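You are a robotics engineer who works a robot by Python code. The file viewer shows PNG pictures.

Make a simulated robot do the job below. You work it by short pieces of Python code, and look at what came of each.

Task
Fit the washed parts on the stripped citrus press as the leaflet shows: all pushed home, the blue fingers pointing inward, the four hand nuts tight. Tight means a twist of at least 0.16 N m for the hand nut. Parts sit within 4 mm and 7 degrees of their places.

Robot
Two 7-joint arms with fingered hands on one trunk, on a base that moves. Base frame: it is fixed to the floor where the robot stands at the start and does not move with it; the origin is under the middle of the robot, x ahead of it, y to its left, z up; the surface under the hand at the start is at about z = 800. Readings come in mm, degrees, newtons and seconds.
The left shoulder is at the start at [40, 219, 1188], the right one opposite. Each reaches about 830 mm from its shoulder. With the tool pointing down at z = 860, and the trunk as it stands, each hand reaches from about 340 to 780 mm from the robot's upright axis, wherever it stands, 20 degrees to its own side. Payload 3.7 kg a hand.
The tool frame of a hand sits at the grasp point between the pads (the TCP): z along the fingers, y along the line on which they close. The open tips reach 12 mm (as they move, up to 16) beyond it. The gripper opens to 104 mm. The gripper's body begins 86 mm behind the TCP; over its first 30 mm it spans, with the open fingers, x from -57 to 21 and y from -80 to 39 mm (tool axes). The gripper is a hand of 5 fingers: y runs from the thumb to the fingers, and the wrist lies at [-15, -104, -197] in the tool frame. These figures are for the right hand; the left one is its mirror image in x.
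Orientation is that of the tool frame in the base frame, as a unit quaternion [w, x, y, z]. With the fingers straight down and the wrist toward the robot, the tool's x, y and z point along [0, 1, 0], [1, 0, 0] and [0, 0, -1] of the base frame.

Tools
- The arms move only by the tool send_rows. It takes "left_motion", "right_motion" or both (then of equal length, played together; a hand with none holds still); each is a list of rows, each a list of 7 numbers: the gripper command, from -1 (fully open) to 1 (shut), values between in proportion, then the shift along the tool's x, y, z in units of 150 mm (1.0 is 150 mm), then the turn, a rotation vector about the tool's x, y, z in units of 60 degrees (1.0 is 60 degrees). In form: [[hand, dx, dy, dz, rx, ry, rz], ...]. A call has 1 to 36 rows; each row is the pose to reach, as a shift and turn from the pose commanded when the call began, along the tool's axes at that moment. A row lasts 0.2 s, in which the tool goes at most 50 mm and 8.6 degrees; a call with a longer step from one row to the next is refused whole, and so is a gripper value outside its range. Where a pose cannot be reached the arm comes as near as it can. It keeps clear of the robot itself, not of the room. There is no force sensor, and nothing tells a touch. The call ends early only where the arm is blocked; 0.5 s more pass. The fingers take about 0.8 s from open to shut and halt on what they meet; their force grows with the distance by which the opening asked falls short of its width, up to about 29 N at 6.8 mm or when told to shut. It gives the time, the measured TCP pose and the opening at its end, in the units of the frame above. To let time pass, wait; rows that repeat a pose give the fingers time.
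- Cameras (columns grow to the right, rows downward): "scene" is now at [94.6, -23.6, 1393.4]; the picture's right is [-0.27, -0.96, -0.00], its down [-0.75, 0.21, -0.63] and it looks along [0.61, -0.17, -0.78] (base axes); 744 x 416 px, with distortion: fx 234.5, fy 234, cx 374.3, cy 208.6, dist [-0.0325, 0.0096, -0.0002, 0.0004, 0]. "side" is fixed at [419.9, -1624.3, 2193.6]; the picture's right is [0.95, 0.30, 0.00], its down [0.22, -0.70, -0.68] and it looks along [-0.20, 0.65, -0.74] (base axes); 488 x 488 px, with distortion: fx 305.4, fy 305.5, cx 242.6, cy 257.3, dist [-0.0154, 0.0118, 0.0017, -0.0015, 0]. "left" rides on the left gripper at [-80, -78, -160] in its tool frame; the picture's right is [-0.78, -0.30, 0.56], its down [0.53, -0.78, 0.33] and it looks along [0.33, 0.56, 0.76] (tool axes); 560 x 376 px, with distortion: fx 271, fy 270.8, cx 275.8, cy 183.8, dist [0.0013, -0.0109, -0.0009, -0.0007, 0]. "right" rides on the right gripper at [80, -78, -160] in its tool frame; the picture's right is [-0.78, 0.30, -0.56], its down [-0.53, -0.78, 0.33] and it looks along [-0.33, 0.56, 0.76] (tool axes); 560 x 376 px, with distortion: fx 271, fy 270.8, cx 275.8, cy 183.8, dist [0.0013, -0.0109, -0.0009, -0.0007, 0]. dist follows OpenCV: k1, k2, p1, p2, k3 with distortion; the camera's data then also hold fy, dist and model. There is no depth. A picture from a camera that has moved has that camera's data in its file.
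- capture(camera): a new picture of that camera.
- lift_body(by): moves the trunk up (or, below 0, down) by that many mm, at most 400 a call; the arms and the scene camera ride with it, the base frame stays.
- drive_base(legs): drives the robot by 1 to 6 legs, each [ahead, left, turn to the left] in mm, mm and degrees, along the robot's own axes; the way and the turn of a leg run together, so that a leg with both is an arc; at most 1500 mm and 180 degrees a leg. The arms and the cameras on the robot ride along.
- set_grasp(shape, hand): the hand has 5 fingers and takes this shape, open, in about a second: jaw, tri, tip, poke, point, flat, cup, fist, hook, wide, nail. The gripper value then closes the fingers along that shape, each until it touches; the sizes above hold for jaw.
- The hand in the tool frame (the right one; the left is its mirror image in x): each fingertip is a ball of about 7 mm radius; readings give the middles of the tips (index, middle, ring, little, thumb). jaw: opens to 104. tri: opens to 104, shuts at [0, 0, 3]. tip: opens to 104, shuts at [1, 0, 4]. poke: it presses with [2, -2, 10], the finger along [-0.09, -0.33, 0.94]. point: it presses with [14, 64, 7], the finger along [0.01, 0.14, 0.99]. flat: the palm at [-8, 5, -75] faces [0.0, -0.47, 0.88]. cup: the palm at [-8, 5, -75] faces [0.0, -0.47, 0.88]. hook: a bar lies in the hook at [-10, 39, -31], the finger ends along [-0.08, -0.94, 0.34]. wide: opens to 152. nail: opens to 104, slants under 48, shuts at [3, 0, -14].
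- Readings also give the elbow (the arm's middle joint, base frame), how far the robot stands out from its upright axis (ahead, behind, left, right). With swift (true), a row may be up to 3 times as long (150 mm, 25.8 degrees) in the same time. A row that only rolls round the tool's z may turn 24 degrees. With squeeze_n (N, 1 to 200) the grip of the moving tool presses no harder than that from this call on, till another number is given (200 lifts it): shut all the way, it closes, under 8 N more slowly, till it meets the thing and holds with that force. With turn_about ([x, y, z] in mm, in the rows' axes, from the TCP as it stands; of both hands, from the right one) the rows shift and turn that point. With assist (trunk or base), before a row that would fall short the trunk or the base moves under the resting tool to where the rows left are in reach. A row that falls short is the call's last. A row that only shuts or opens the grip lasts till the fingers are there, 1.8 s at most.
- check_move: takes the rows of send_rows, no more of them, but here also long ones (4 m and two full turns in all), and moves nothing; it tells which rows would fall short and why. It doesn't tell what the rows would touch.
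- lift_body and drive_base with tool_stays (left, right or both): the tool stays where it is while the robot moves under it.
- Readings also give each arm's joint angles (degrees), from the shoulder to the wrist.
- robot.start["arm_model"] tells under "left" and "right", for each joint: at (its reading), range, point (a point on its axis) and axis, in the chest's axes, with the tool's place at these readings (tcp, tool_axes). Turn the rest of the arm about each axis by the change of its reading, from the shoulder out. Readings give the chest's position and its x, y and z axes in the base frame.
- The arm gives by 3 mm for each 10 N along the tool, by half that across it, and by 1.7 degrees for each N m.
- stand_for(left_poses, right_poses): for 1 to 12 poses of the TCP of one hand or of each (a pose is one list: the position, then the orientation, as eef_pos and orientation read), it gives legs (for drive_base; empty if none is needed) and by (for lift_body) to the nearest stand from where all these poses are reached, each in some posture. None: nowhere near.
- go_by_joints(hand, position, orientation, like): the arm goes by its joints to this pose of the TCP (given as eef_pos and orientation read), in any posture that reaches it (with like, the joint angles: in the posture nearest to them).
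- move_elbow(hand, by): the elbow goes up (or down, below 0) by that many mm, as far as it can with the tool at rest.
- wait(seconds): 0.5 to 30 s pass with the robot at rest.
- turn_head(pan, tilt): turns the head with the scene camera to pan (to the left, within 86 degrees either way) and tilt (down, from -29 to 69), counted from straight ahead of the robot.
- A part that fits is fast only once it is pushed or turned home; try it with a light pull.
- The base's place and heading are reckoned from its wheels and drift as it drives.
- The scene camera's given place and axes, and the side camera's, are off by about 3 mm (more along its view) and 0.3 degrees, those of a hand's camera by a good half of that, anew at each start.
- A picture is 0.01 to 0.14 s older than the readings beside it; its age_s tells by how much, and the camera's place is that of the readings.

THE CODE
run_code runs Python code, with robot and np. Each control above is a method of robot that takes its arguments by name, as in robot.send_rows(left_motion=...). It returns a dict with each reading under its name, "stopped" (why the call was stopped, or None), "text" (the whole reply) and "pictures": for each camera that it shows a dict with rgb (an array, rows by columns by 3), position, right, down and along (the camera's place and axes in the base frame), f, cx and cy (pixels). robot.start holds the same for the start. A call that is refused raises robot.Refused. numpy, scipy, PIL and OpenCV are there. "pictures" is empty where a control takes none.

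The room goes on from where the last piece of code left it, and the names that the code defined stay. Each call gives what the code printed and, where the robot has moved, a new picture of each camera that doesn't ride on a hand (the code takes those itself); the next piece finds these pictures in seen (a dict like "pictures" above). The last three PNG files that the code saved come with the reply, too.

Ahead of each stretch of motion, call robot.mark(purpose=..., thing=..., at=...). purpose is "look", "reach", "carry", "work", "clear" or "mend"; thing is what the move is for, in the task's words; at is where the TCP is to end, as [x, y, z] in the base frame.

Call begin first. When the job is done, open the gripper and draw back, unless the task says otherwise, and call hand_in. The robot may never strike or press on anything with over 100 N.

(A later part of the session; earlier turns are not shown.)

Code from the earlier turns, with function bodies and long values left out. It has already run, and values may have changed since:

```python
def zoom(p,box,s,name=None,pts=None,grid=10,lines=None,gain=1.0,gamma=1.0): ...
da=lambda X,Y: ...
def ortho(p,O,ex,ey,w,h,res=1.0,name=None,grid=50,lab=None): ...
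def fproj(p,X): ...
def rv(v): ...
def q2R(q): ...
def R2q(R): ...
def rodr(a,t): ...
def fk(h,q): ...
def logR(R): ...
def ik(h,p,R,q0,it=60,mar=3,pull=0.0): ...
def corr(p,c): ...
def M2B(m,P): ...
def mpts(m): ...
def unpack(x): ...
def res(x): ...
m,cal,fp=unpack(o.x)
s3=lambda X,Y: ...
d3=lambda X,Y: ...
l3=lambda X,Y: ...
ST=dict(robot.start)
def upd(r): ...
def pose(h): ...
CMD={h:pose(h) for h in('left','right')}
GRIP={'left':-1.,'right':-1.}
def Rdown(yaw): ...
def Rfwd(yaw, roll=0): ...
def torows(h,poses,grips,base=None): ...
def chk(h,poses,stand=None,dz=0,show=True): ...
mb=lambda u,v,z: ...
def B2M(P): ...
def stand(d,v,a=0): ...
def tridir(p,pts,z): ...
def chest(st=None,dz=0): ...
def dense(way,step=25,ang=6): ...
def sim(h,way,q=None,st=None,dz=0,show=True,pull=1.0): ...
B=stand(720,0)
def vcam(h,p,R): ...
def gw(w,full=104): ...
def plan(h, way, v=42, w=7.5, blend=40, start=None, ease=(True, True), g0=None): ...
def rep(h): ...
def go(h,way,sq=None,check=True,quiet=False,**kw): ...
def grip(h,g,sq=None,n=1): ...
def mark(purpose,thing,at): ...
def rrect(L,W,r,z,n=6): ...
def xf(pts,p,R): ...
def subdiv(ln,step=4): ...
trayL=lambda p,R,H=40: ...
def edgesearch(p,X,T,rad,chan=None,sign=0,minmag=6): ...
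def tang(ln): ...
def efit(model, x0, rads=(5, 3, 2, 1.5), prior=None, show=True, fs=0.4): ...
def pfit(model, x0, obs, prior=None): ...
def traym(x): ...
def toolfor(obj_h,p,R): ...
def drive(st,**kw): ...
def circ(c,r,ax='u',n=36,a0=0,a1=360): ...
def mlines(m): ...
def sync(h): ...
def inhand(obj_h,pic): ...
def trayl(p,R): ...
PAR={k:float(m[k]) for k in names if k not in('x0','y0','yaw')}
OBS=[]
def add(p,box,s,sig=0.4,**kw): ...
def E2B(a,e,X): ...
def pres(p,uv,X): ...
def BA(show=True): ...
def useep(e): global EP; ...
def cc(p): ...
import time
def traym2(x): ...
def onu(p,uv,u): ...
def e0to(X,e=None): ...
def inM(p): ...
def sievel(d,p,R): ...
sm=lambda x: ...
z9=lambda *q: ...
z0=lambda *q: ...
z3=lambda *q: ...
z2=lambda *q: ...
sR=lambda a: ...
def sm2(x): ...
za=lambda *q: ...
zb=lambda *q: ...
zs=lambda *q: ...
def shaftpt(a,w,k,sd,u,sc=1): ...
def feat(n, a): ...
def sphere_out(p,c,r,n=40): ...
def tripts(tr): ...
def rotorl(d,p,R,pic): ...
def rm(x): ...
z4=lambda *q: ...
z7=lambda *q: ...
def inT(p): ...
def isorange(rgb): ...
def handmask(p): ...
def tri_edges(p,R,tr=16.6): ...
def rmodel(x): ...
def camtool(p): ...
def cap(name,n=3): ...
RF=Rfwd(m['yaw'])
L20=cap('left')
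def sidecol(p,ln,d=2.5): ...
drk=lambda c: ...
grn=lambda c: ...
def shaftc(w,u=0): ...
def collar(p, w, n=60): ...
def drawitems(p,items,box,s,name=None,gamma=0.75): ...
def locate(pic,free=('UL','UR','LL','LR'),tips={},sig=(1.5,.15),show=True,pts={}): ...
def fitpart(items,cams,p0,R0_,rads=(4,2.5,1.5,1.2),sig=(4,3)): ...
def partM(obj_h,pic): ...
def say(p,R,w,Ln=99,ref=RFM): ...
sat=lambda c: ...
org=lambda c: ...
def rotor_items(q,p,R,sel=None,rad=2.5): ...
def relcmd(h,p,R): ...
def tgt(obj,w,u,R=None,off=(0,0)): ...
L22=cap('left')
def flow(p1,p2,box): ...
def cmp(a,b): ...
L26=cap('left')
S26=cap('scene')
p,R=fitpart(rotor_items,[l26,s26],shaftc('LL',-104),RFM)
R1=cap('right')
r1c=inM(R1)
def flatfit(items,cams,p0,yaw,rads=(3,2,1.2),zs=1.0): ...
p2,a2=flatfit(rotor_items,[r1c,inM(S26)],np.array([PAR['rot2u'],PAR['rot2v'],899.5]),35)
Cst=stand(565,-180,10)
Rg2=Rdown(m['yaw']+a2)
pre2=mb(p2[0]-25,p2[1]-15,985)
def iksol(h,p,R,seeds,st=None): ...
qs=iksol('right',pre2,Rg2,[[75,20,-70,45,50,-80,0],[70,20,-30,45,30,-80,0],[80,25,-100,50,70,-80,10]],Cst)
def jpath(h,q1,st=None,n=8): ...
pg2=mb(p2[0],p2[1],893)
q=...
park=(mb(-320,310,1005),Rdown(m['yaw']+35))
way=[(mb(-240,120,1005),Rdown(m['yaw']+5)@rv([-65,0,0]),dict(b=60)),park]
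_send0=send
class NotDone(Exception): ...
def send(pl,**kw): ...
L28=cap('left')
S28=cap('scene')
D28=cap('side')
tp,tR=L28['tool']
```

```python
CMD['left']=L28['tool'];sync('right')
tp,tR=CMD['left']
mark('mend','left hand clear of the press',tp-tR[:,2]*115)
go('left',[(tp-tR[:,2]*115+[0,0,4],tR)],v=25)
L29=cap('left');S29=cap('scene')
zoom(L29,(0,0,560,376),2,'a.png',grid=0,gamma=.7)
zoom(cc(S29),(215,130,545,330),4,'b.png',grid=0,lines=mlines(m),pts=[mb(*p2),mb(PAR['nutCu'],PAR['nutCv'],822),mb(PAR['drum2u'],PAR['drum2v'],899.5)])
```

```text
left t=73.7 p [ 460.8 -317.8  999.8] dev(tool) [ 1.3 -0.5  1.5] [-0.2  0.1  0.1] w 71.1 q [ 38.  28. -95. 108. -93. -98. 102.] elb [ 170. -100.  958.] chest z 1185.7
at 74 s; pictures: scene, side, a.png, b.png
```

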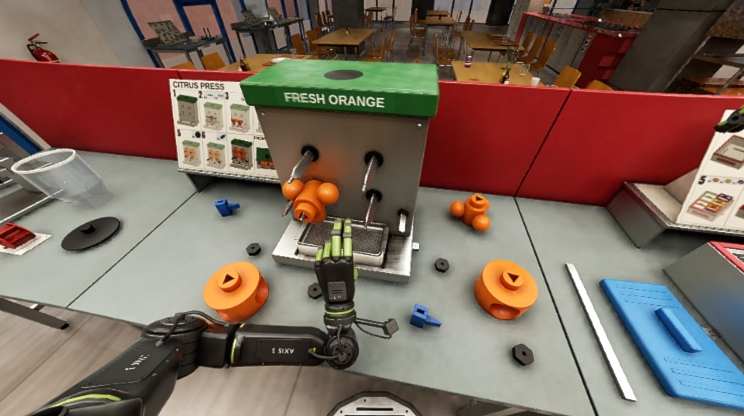

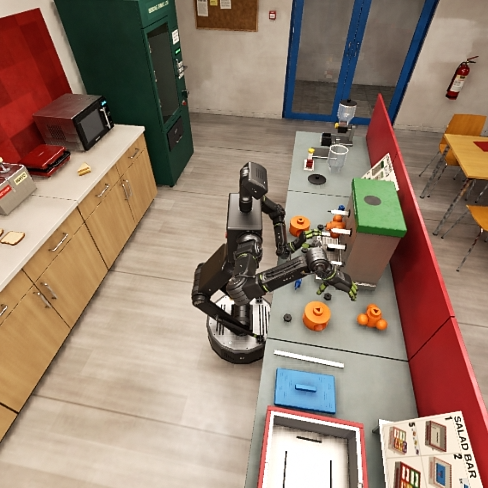

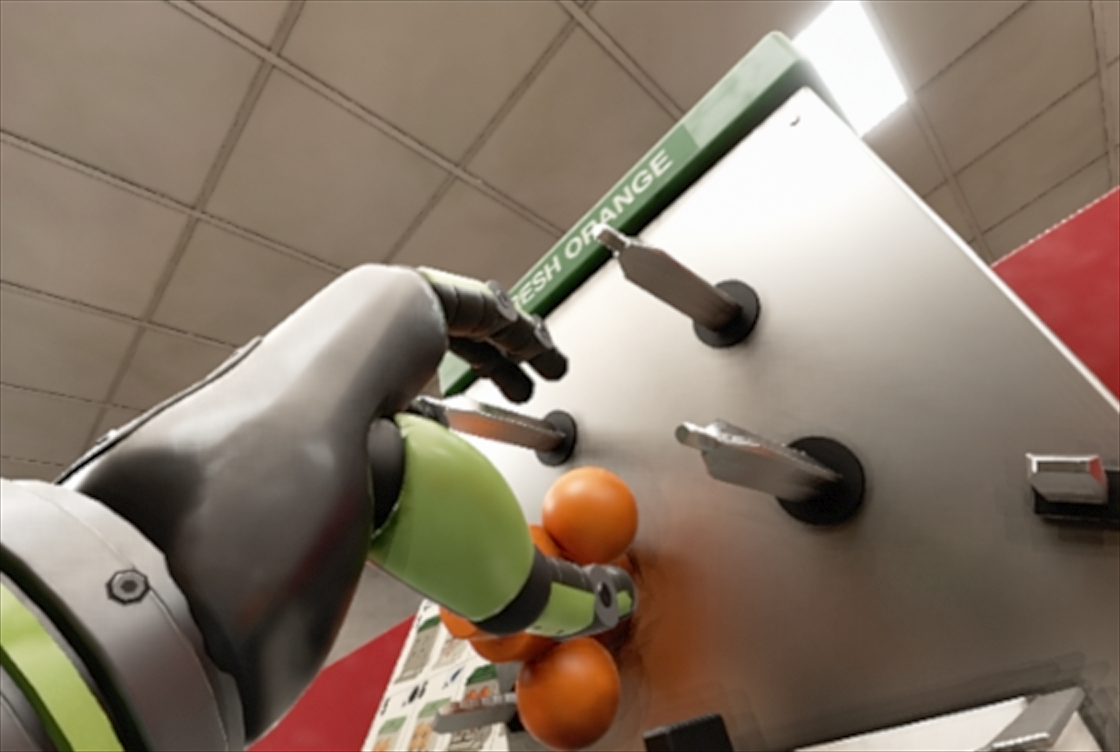

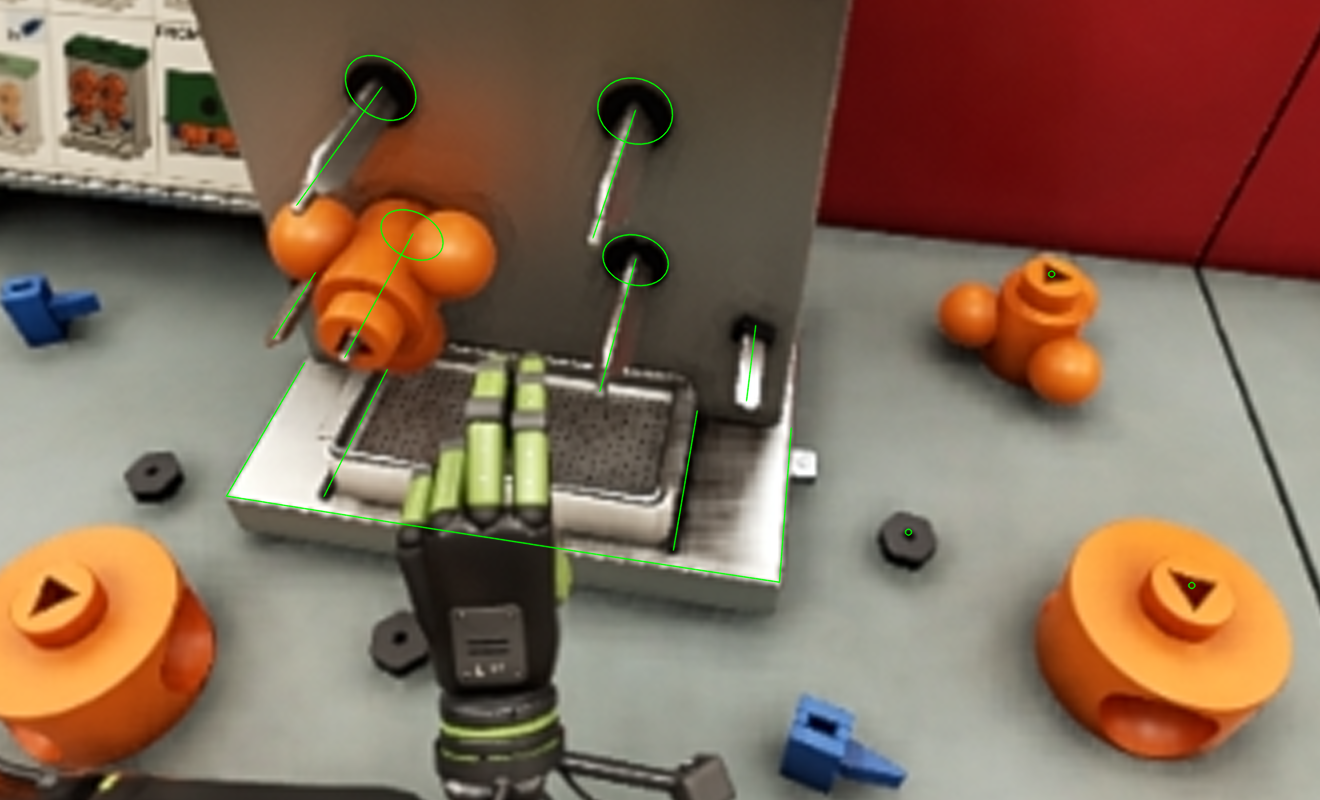

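```python
pre2=mb(p2[0]-8,p2[1]-5,965)
qs=iksol('right',pre2,Rg2,[[70,45,-53,66,67,-67,1]])
jpath('right',qs[0])
mark('reach','ball rotor 2',pg2)
r=upd(robot.go_by_joints(hand='right',position=[float(a) for a in pre2],orientation=R2q(Rg2),like=[float(a) for a in qs[0]]))
CMD['right']=(pre2,Rg2);print(r['stopped']);rep('right')
upd(robot.set_grasp(shape='tri',hand='right'));GRIP['right']=-1;print(ST['right_fingertips'])
R2=cap('right');S30=cap('scene');r2c=inM(R2)
p2,a2=flatfit(rotor_items,[r2c],p2,a2,rads=(6,3,2,1.2),zs=0.7)
drawitems(r2c,fitpart.items,(60,120,360,376),4,'a.png');print(B2M(R2['tool'][0]))
```

```text
[ 71.  40. -54.  58.  66. -64.  -3.] err 0.0 elbow [-220. -536. 1114.]
  tcp [-133. -607. 1268.] z [-0. -0. -1.] wrist [-233. -639. 1466.] elbow [-473. -681. 1303.]
  tcp [-103. -641. 1223.] z [ 0.   0.1 -1. ] wrist [-209. -687. 1414.] elbow [-457. -694. 1257.]
  tcp [ -68. -657. 1169.] z [ 0.   0.2 -1. ] wrist [-177. -714. 1356.] elbow [-433. -698. 1213.]
  tcp [ -30. -651. 1113.] z [ 0.   0.2 -1. ] wrist [-137. -718. 1298.] elbow [-401. -691. 1174.]
  tcp [  10. -625. 1061.] z [-0.   0.3 -1. ] wrist [ -92. -699. 1247.] elbow [-365. -675. 1143.]
  tcp [  49. -583. 1018.] z [-0.   0.2 -1. ] wrist [ -46. -659. 1206.] elbow [-327. -651. 1121.]
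  tcp [  86. -528.  986.] z [-0.1  0.2 -1. ] wrist [  -3. -602. 1178.] elbow [-288. -618. 1109.]
  tcp [ 120. -466.  968.] z [-0.   0.1 -1. ] wrist [  33. -532. 1163.] elbow [-251. -580. 1107.]
  tcp [ 149. -401.  965.] z [ 0. -0. -1.] wrist [  58. -454. 1162.] elbow [-220. -536. 1114.]
None
right t=77.5 p [ 799.  -640.8  965.3] dev(tool) [-0.2  1.  -0.3] [0. 0. 0.] w 103.6 q [ 70.  40. -52.  59.  65. -65.  -2.] elb [ 443. -818. 1110.] chest z 1186.3
[[8.0, 57.9, 3.4], [-9.4, 59.4, 3.6], [-25.1, -7.3, -51.6], [-35.8, -9.4, -56.1], [-0.2, -59.0, 2.5]]
n 146 median |res| 0.36 inl 0.86
part at [ 155.9 -397.4  894.8] yaw 22.5
[ 149.2 -399.9  964.1]
at 78 s; pictures: scene, side, a.png
```

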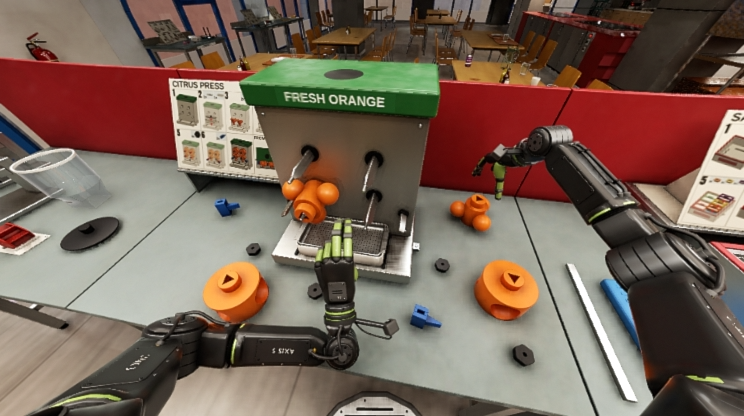

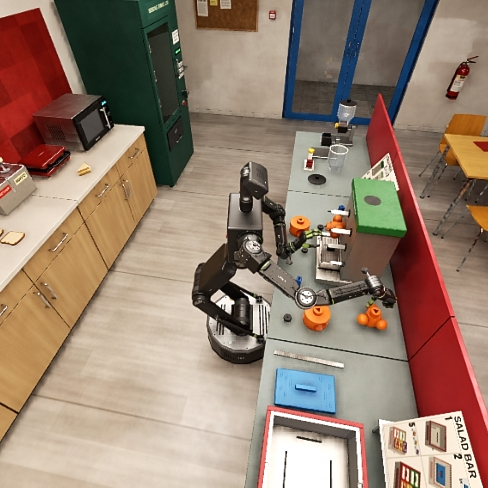

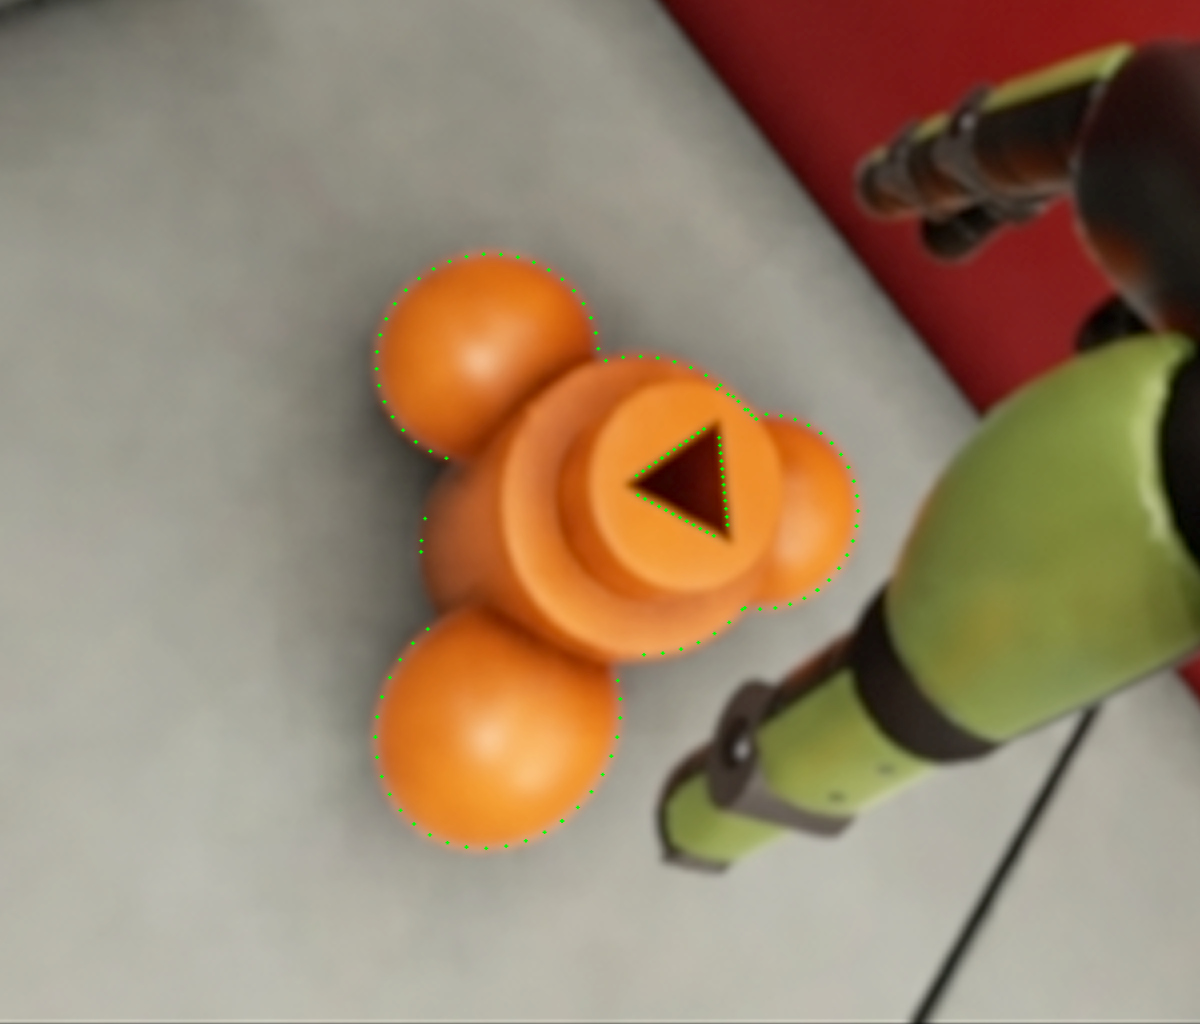

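```python
def atz(q,p,z): return q['position']+(p-q['position'])*(z-q['position'][2])/(p[2]-q['position'][2])
p2z=atz(r2c,p2,899.5);print(p2z)
CMD['right']=(R2['tool'][0],Rg2)
Rg2=Rdown(m['yaw']+a2);pg2=mb(p2z[0],p2z[1],893.3)-Rg2@[-0.3,-0.6,0]
go('right',[(pg2+[0,0,24],Rg2,dict(g=gw(70),b=10)),(pg2,Rg2,dict(v=14))],v=25)
R3=cap('right');r3c=inM(R3)
p3,a3=flatfit(rotor_items,[r3c],p2,a2,zs=0.7);tp,tR=R3['tool'];print('hub in tool',tR.T@(mb(*atz(r3c,p3,899.5))-tp),tp[2],ST['right_fingertips'])
im=zoom(inT(R3),(160,130,360,330),5,'a.png',grid=0,gamma=.7,lines=[sphere_out(inT(R3),np.array(t),7) for t in np.array(ST['right_fingertips'])[[0,1,4]]])
```

```text
[ 153.7 -396.6  899.5]
right t=79.9 p [ 803.4 -637.5  894.8] dev(tool) [-2.1 -0.1 -1.5] [-0.   0.2  0.2] w 70.0 q [ 64.  37. -51.  54.  64. -57.  -5.] elb [ 442. -809. 1081.] chest z 1186.3
n 115 median |res| 0.34 inl 0.82
part at [ 156.9 -398.6  897.4] yaw 22.3
hub in tool [-1.3  0.4 -3.7] 895.8346620476716 [[8.9, 42.3, 3.9], [-9.0, 41.6, 4.4], [-25.3, -7.5, -55.3], [-36.1, -8.2, -62.0], [-0.6, -41.8, 4.5]]
at 80 s; pictures: scene, side, a.png
```

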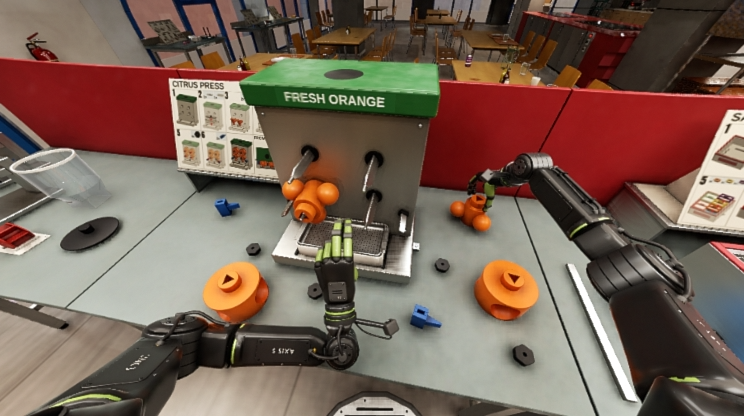

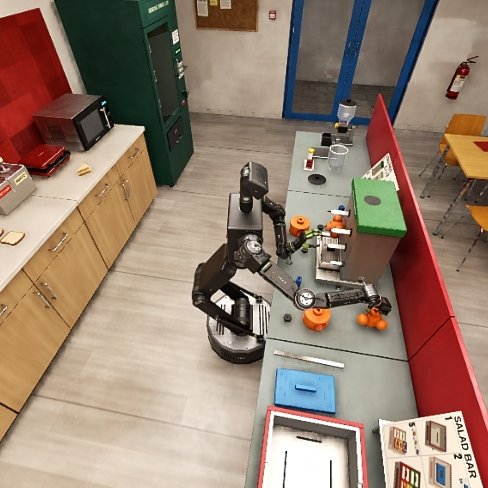

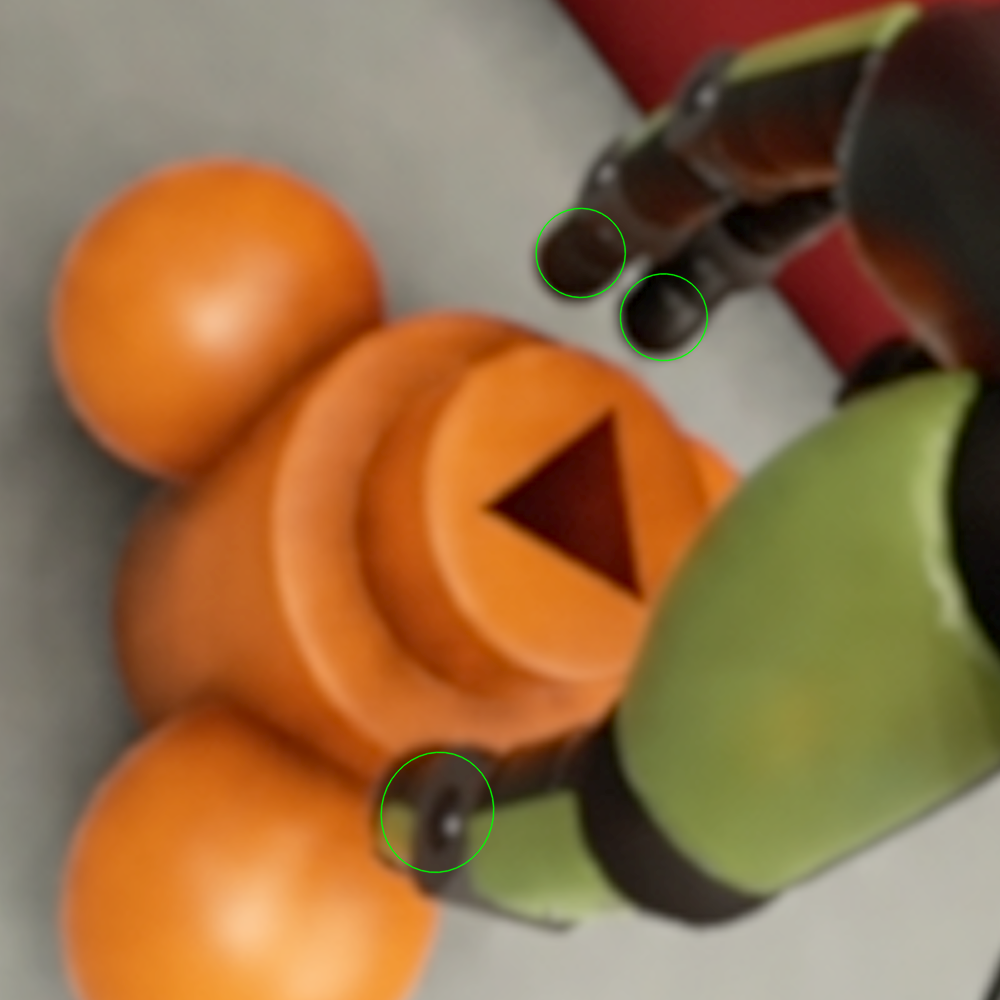

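```python
cp_,cR=CMD['right'];pn=cp_+cR@[-1,0,2.2]
send({'right':([(pn,cR),(pn,cR)],[gw(62),1])},check=False,squeeze_n=200);print(ST['right_fingertips'])
assert 38<ST['right_width']<49
mark('carry','ball rotor 2',mb(-100,-78,1000))
go('right',[(pn+[0,0,40],cR,dict(v=22,b=20)),(mb(100,-410,1025),cR)],v=35);print(ST['right_fingertips'])
R4=cap('right');q=inT(R4)
p,R=fitpart(rotor_items,[q],np.array([0,0,-5.]),np.eye(3));print(p,np.degrees(logR(R)));Ro_h=(p,R)
drawitems(q,fitpart.items,(110,130,360,376),4,'a.png');
```

```text
right t=81.8 p [ 803.7 -637.3  892.7] dev(tool) [-1.1  0.2 -1.6] [-0.   0.2  0.2] w 36.9 q [ 64.  37. -51.  54.  64. -57.  -5.] elb [ 439. -807. 1079.] chest z 1186.3
[[9.3, 26.7, 4.4], [-7.8, 27.3, 3.3], [-24.5, -7.2, -60.3], [-35.5, -7.2, -67.2], [0.5, -27.2, 2.9]]
Traceback (most recent call last):
  File "code59", line 4, in <module>
    assert 38<ST['right_width']<49
           ^^^^^^^^^^^^^^^^^^^^^^^
AssertionError
at 82 s; pictures: scene, side
```

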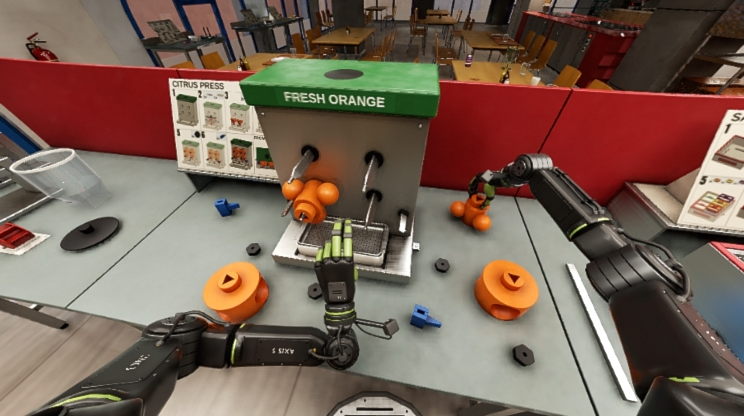

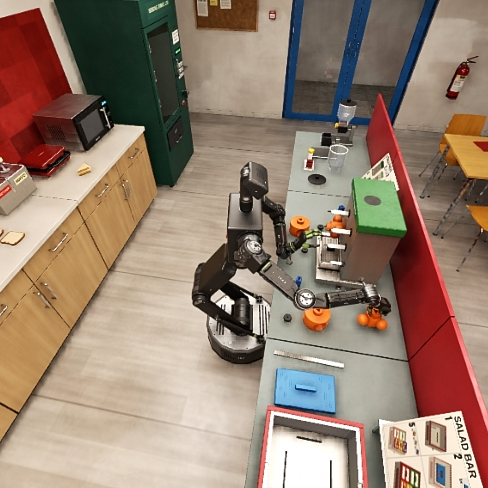

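```python
mark('carry','ball rotor 2',mb(-100,-78,1000))
go('right',[(pn+[0,0,40],cR,dict(v=22,b=20)),(mb(100,-410,1025),cR)],v=35);print(ST['right_fingertips'])
R4=cap('right');q=inT(R4)
p,R=fitpart(rotor_items,[q],np.array([0,0,-5.]),np.eye(3));print(p,np.degrees(logR(R)));Ro_h=(p,R)
drawitems(q,fitpart.items,(110,130,360,376),4,'a.png');
```

```text
right t=83.6 p [ 749.5 -657.1 1025.9] dev(tool) [-0.8 -1.4 -0.9] [-0.1  0.1  0.2] w 35.9 q [ 70.  49. -49.  77.  66. -74.   6.] elb [ 427. -862. 1126.] chest z 1186.3
[[9.3, 26.7, 4.4], [-8.2, 27.7, 3.9], [-24.6, -4.0, -66.2], [-37.4, -6.0, -70.7], [0.5, -27.2, 2.9]]
n 123 median |res| 0.21 inl 0.89
[-2.6  2.8 -2.6] [ 0.6  1.2 -1.3]
at 84 s; pictures: scene, side, a.png
```

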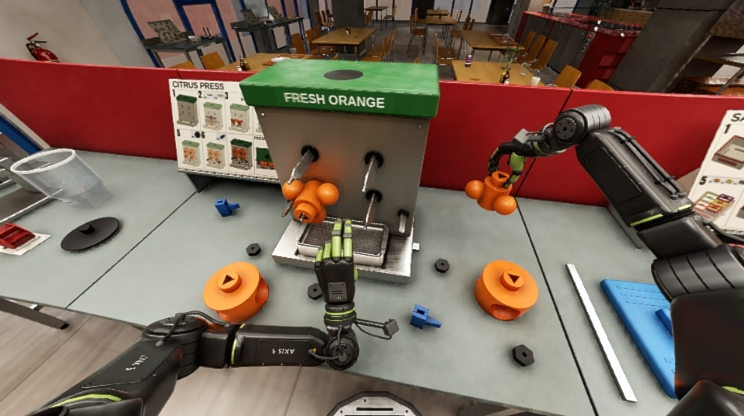

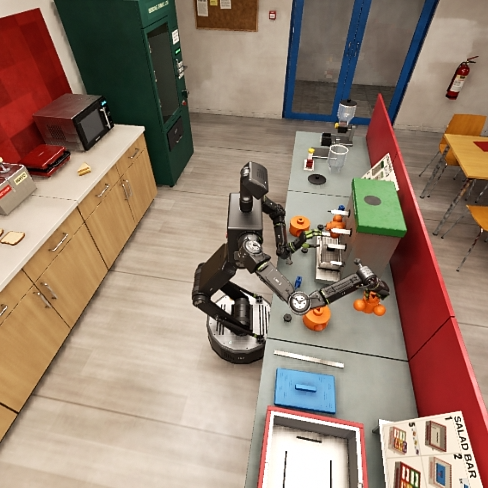

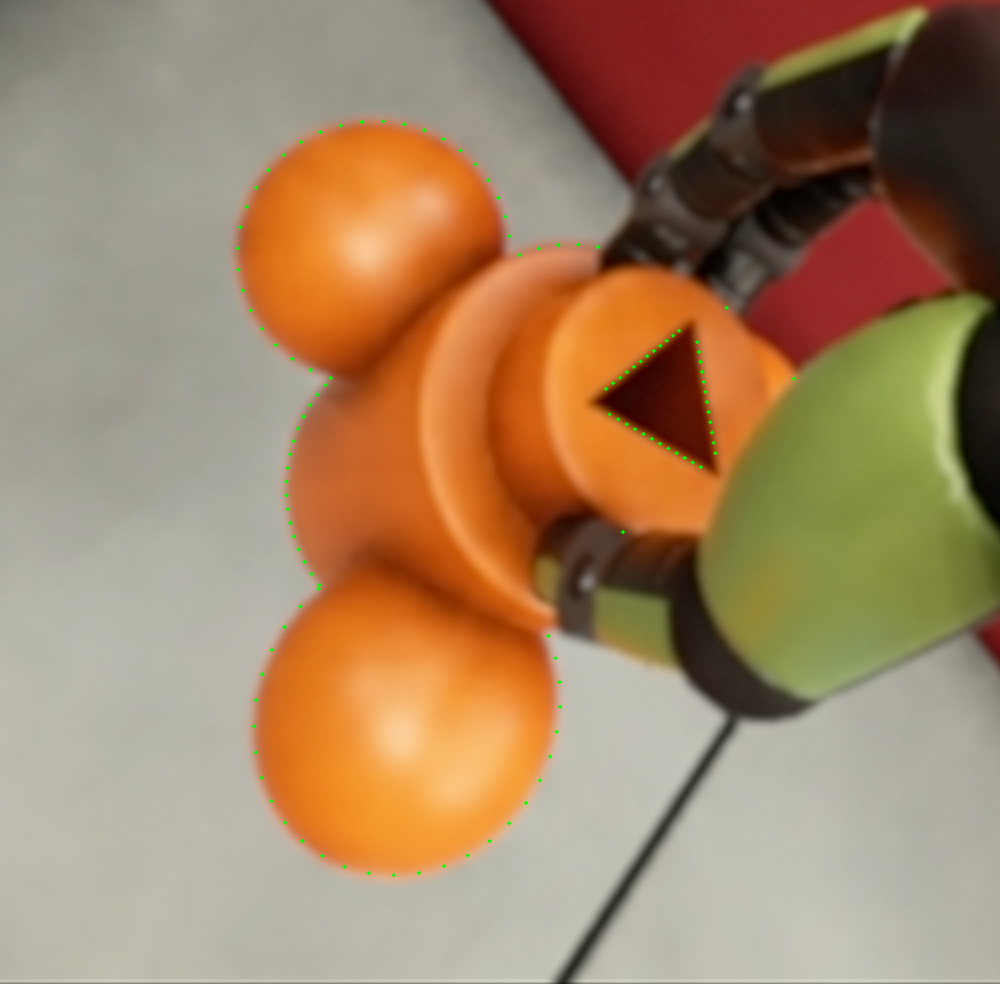

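```python
def rides(st,n=4):
    x,y,a=ST['robot x, y, heading']
    for t in np.linspace(0,1,n+1):
        T=rv([0,0,(st[2]-a)*t]);o=np.array([x+(st[0]-x)*t,y+(st[1]-y)*t,0])
        print({h:B2M(T@(pose(h)[0]-[x,y,0])+o).round(0).tolist() for h in CMD})
B=stand(720,0);rides(B)
drive(B)
S31=cap('scene',6);L31=cap('left');R5=cap('right')
zoom(cc(S31),(280,85,480,260),6,'a.png',lines=mlines(m),grid=10)
zoom(cc(L31),(200,60,560,376),3,'b.png',grid=20,lines=[l for l in mlines(m)[1:] if l[:,2].min()>900])
```

```text
{'left': [-148.0, -42.0, 1000.0], 'right': [99.0, -411.0, 1026.0]}
{'left': [-182.0, -15.0, 1000.0], 'right': [49.0, -395.0, 1026.0]}
{'left': [-217.0, 11.0, 1000.0], 'right': [-2.0, -378.0, 1026.0]}
{'left': [-253.0, 38.0, 1000.0], 'right': [-54.0, -360.0, 1026.0]}
{'left': [-289.0, 64.0, 1000.0], 'right': [-107.0, -342.0, 1026.0]}
stopped None now [-111.9, -342.2, 6.8] wanted [-111.3 -342.4    6.6]
left t=86.0 p [ 311.2 -226.2  999.9] dev(tool) [ 1.9 -0.6  5.7] [-0.1 -0.1 -0.1] w 71.1 q [ 38.  28. -95. 108. -93. -98. 102.] elb [ 58.  34. 959.] chest z 1187.3
right t=86.0 p [ 540.  -608.3 1024.6] dev(tool) [-1.2  1.4  0.4] [-0.1  0.1  0.4] w 36.1 q [ 70.  49. -49.  77.  66. -74.   6.] elb [ 187. -760. 1122.] chest z 1187.3
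at 86 s; pictures: scene, side, a.png, b.png
```

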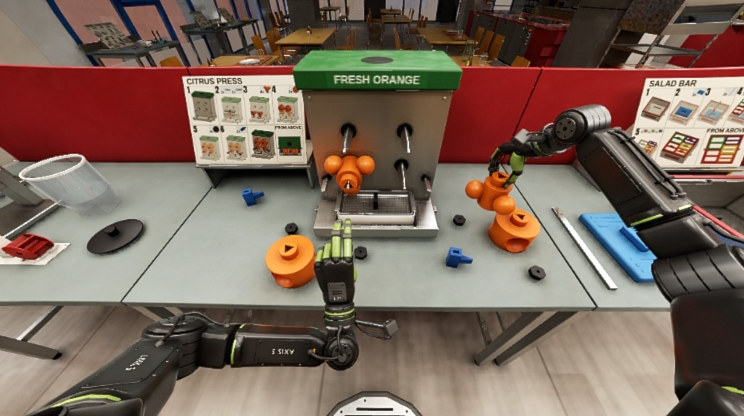

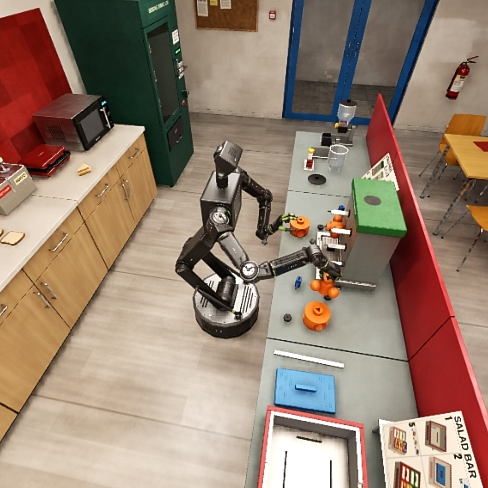

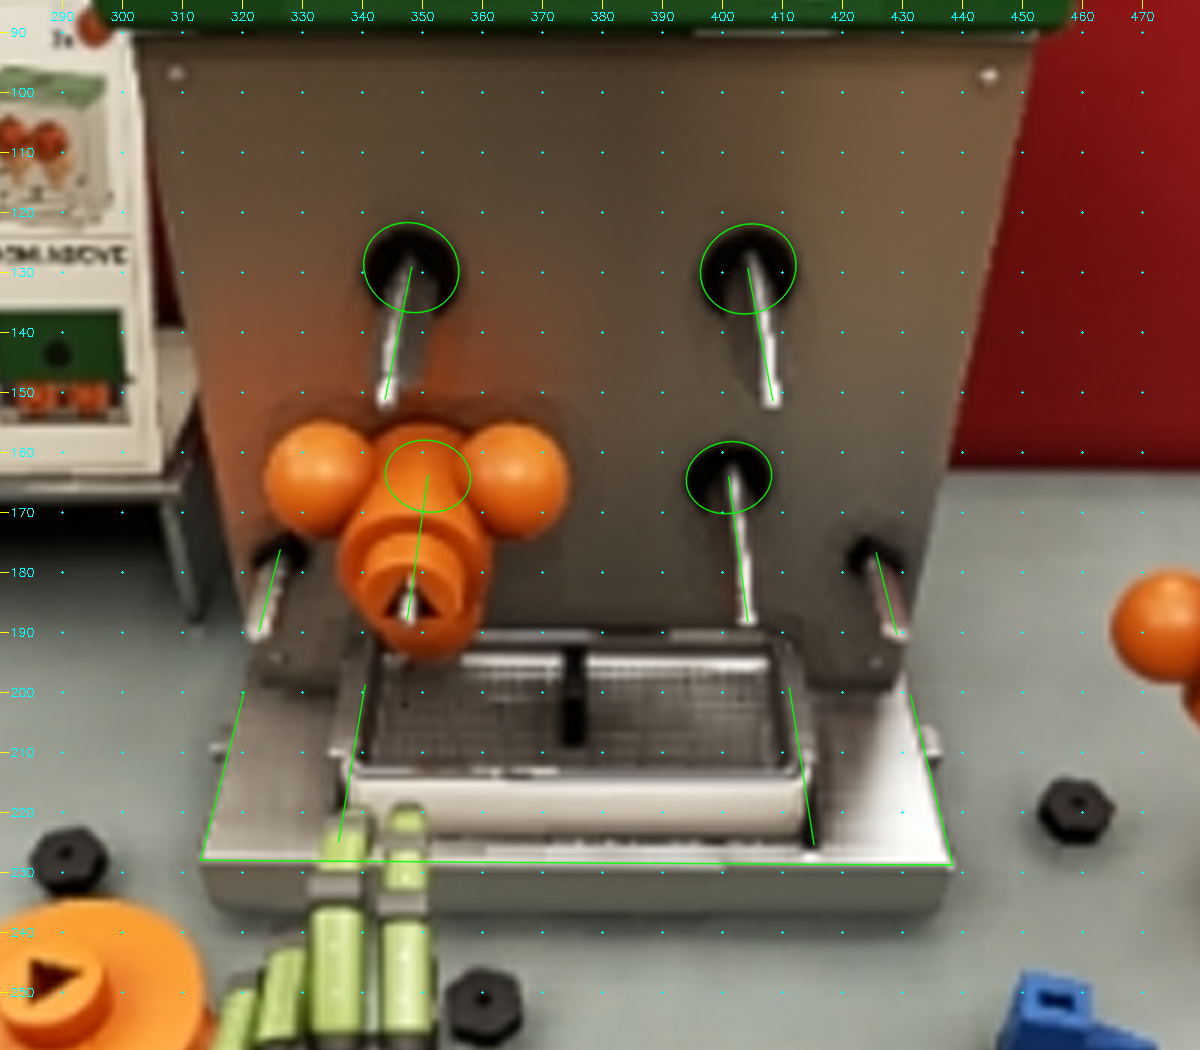

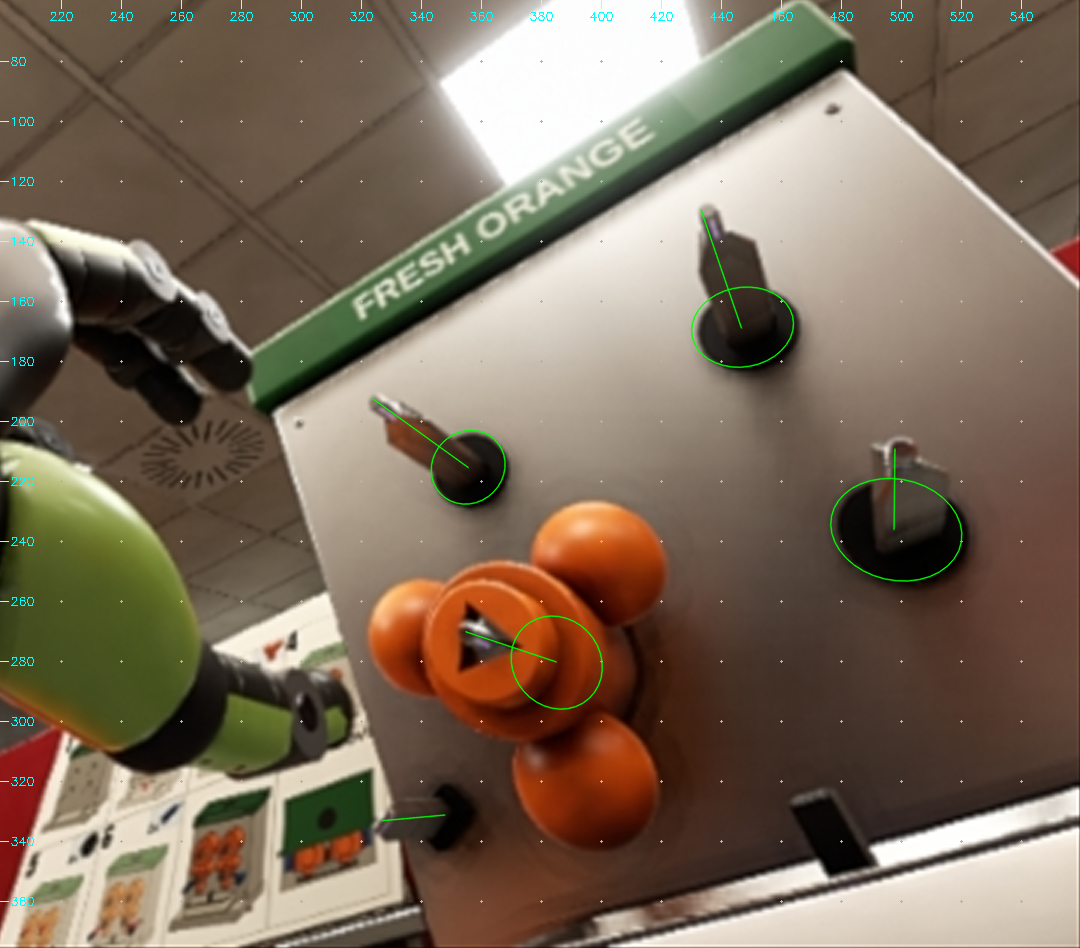

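```python
def newep(e,pics):
    PAR.update({'x%d'%e:m['x0'],'y%d'%e:m['y0'],'a%d'%e:m['yaw']})
    for p in pics: p['ep']=e
newep(2,[S31,L31,R5])
add(S31,(280,85),6,ULtip=(386,400),URtip=(772,401),LLtip=(407,617),LRtip=(747,619),topL=(176,72),topR=(989,75),scrL=(277,657),scrR=(876,661),baseFL=(199,860),baseFR=(954,864),nutA=(67,853),nutB=(483,998),nutC=(1077,802),fin2=(1057,1000))
add(L31,(200,60),3,URtip=(708,210),LRtip=(901,449),ULtip=(375,400),topR=(833,109),topL=(299,424),LLtip=(466,629),sig=0.6)
add(L20,(100,0),3,LRtip=(1210,541),URtip=(978,284),ULtip=(608,523),topR=(1112,194),sig=0.6)
add(L26,(160,40),3,LRtip=(1052,341),URtip=(775,60),ULtip=(352,350),sig=0.6)
add(L22,(160,40),3,LRtip=(1074,123),ULtip=(220,244),sig=0.7)
add(R1,(0,0),2,nutC=(271,229),nutD=(315,454),fin2=(108,281),scrR=(208,98),baseFR=(146,203),drum2=(383,315),sig=0.6)
def addrims(pic,free,k=6):
    q=locate(pic,free=free,sig=(3,.2))
    for w,it in zip(free,q['items']):
        e,n,ok=edgesearch(q,it[1],tang(it[1]),1.2,lambda im:im.mean(2));idx=np.where(ok&it[2]['sel'])[0]
        if len(idx)>8:
            for i in idx[np.linspace(1,len(idx)-2,k).round().astype(int)]: OBS.append((pic,e[i],w+'rim',0.5))
addrims(L31,('UL','UR','LR'));addrims(L20,('UR','LL','LR'));addrims(L26,('UL','UR','LR'));addrims(S31,('UL','UR','LR'),4)
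t0=time.time();BA();useep(2);print(time.time()-t0)
```

```text
left cam corr [-1.32, -0.35, 1.95, 0.13, -0.01, -0.01] n [49, 45, 36] res 0.12 []
left cam corr [2.31, 3.06, 1.31, 0.07, -0.0, -0.45] n [43, 30, 33] res 0.15 []
left cam corr [1.85, 0.21, 2.35, 0.07, 0.09, -0.02] n [45, 32, 30] res 0.13 []
scene cam corr [-0.27, -1.81, -4.31, 0.01, -0.02, 0.08] n [43, 47, 46] res 0.08 []
s=78.04(0.1) zl=998.79(0.4) zu=1111.17(0.5) Lt=119.57(0.4) ct=3.86(0.7) bu=133.42(0.8) bw=197.81(0.6) bz=846.78(0.8) ru=125.03(1.3) rw=125.15(1.0) rz=852.29(2.3) sw=172.04(0.3) sz=874.00(0.8) pw=161.58(1.0) pz=950.45(1.9) pl=69.98(1.4) cr=22.15(0.1) sz2=1198.38(0.6) nz=820.58(0.7) rtz=898.38(0.8) tr=16.63(0.2) fz=857.21(1.3) nutAu=-105.53(0.8) nutAv=283.23(0.8) nutBu=-201.75(0.7) nutBv=45.91(0.4) nutCu=-61.35(0.8) nutCv=-288.99(0.6) nutDu=-267.30(1.2) nutDv=-462.67(1.3) rot1u=-226.53(0.6) rot1v=-79.60(0.3) rot2u=157.11(1.6) rot2v=-397.80(1.5) drum2u=-125.47(1.1) drum2v=-440.79(1.1) fin1u=34.02(1.3) fin1v=477.03(0.9) fin2u=-227.02(0.8) fin2v=-228.18(0.6) drum1u=-249.80(0.8) drum1v=234.47(0.7) rot1a=12.24(0.5) drum1a=43.28(2.2) drum2a=50.50(30.0) rot2a=35.00(30.0) x0=600.11(0.7) y0=-258.00(0.9) a0=7.03(0.1) x1=602.68(0.5) y1=-259.76(0.8) a1=6.70(0.1) scene0=-0.86(1.1) scene1=2.83(1.3) scene2=-3.91(0.9) scene3=0.10(0.1) scene4=-0.08(0.1) scene5=-0.23(0.1) side0=0.19(1.9) side1=0.09(1.9) side2=0.98(3.6) side3=-0.03(0.1) side4=0.01(0.1) side5=-0.11(0.2) left0=1.00(0.7) left1=1.01(0.5) left2=-1.35(0.5) left3=0.06(0.1) left4=-0.05(0.1) left5=-0.19(0.0) right0=0.04(0.9) right1=3.55(1.3) right2=2.51(1.0) right3=0.03(0.1) right4=0.01(0.1) right5=0.02(0.1) rho=13.16(0.2) hw=2.08(0.1) Ls=87.89(0.5) Le=101.54(0.5) sc=0.42(0.0) dl=1.20(0.7) x2=604.74(0.9) y2=-260.79(1.0) a2=6.59(0.1)
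rms 0.5926544207194737
85.28350329399109
at 86 s; pictures: none, as the robot has not moved
```

```python
SC={'left':1.0,'right':0.98,'scene':1.0}
_ri=rotor_items
def rotor_items(q,p,R,sel=None,rad=2.5):
    s_=SC[q['name']];return _ri(q,p,R*s_,sel,rad)
R5=cap('right');p,R=fitpart(rotor_items,[inT(R5)],*Ro_h);print(p,np.degrees(logR(R)));Ro_h=(p,R)
CMD['left']=cap('left',1)['tool'];CMD['right']=R5['tool'];RF=Rfwd(m['yaw'])
pd1=mb(PAR['drum1u'],PAR['drum1v'],962);Rd1=Rdown(m['yaw']+43.3)
wl=[(mb(-250,125,1005),Rdown(m['yaw']+10)@rv([-55,0,0]),dict(b=70)),(pd1,Rd1)]
wr=[(mb(-235,-270,1020),Rdown(m['yaw']+10)@rv([-15,0,0]),dict(b=80)),(mb(-250,-140,1003),Rdown(m['yaw'])@rv([-60,0,0]),dict(b=60)),toolfor(Ro_h,mb(-234,-m['s'],m['zl']),RF)]
sim('left',[w[:2] for w in wl]);sim('right',[w[:2] for w in wr])
pl={'left':plan('left',wl),'right':plan('right',wr,v=35,w=7)};print([len(v[0]) for v in pl.values()])
mark('carry','ball rotor 2',mb(-100,-78,1000))
send(pl)
R6=cap('right');S32=cap('scene');L32=cap('left');print(ST['right_fingertips'])
r6=locate(R6,sig=(1.5,.12));s32=locate(S32,free=('UL','UR','LR'),sig=(1.2,.1))
p,R=fitpart(rotor_items,[r6],*partM(Ro_h,R6));say(p,R,'LR',100)
p,R=fitpart(rotor_items,[r6,s32],p,R);say(p,R,'LR',100)
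drawitems(r6,fitpart.items+r6['items'],(0,60,360,376),3,'a.png');drawitems(s32,fitpart.items+s32['items'],(320,110,460,240),7,'b.png');
```

```text
n 100 median |res| 0.09 inl 0.90
[-2.5  1.  -2.8] [0.8 1.2 0.3]
   [ 342. -165. 1005.] [ 36.  34. -72. 131. -46. -93.  75.] elb [ 47.  62. 970.] err 0.0 maxstep 8
   [330. -57. 962.] [  29.  -14.   -0.  118.  -42. -112.   19.] elb [  76. -174.  928.] err 0.0 maxstep 13
   [ 402. -556. 1020.] [ 49.  72. -45. 126.  50. -61.  44.] elb [  81. -838. 1127.] err 0.0 maxstep 10
   [ 372. -429. 1003.] [ 20.  43. -57. 133. -52. -69.  80.] elb [  71. -747.  965.] err 0.0 maxstep 13
   [ 384. -362.  998.] [  21.   27.  -65.  103. -101.  -71.  108.] elb [  81. -667.  920.] err 0.0 maxstep 9
[15, 17]
left t=89.8 p [329.7 -54.9 962.9] dev(tool) [ 1.   1.3 -0.9] [-0.1 -0.2 -0.1] w 71.2 q [  29.   -8.   -4.  118.  -36. -116.   24.] elb [  76. -147.  924.] chest z 1187.5
right t=89.8 p [ 382.4 -363.6  996.8] dev(tool) [-1.1 -1.  -1.6] [ 0.1  0.4 -0.1] w 35.4 q [  21.   27.  -66.  103. -101.  -71.  108.] elb [  78. -668.  921.] chest z 1187.5
[[8.6, 25.4, 3.4], [-8.7, 27.5, 3.9], [-24.6, -4.0, -66.2], [-37.4, -6.0, -70.7], [-0.6, -28.2, 2.8]]
right cam corr [0.13, 0.63, -0.65, -0.05, 0.01, 0.02] n [40, 0, 0, 28] res 0.18 []
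scene cam corr [0.44, -0.65, -0.83, 0.17, 0.05, 0.01] n [41, 47, 45] res 0.07 []
n 96 median |res| 0.20 inl 0.95
face -235.0 [-3.4 -2.1] back -135.1 [-2.9 -4.9] rot(part axes) [ 1.6  0.3 -1.6]
n 172 median |res| 0.17 inl 0.92
face -235.7 [-3.  -2.6] back -135.8 [-3.1 -5.2] rot(part axes) [ 1.5 -0.  -1.4]
at 90 s; pictures: scene, side, a.png, b.png
```

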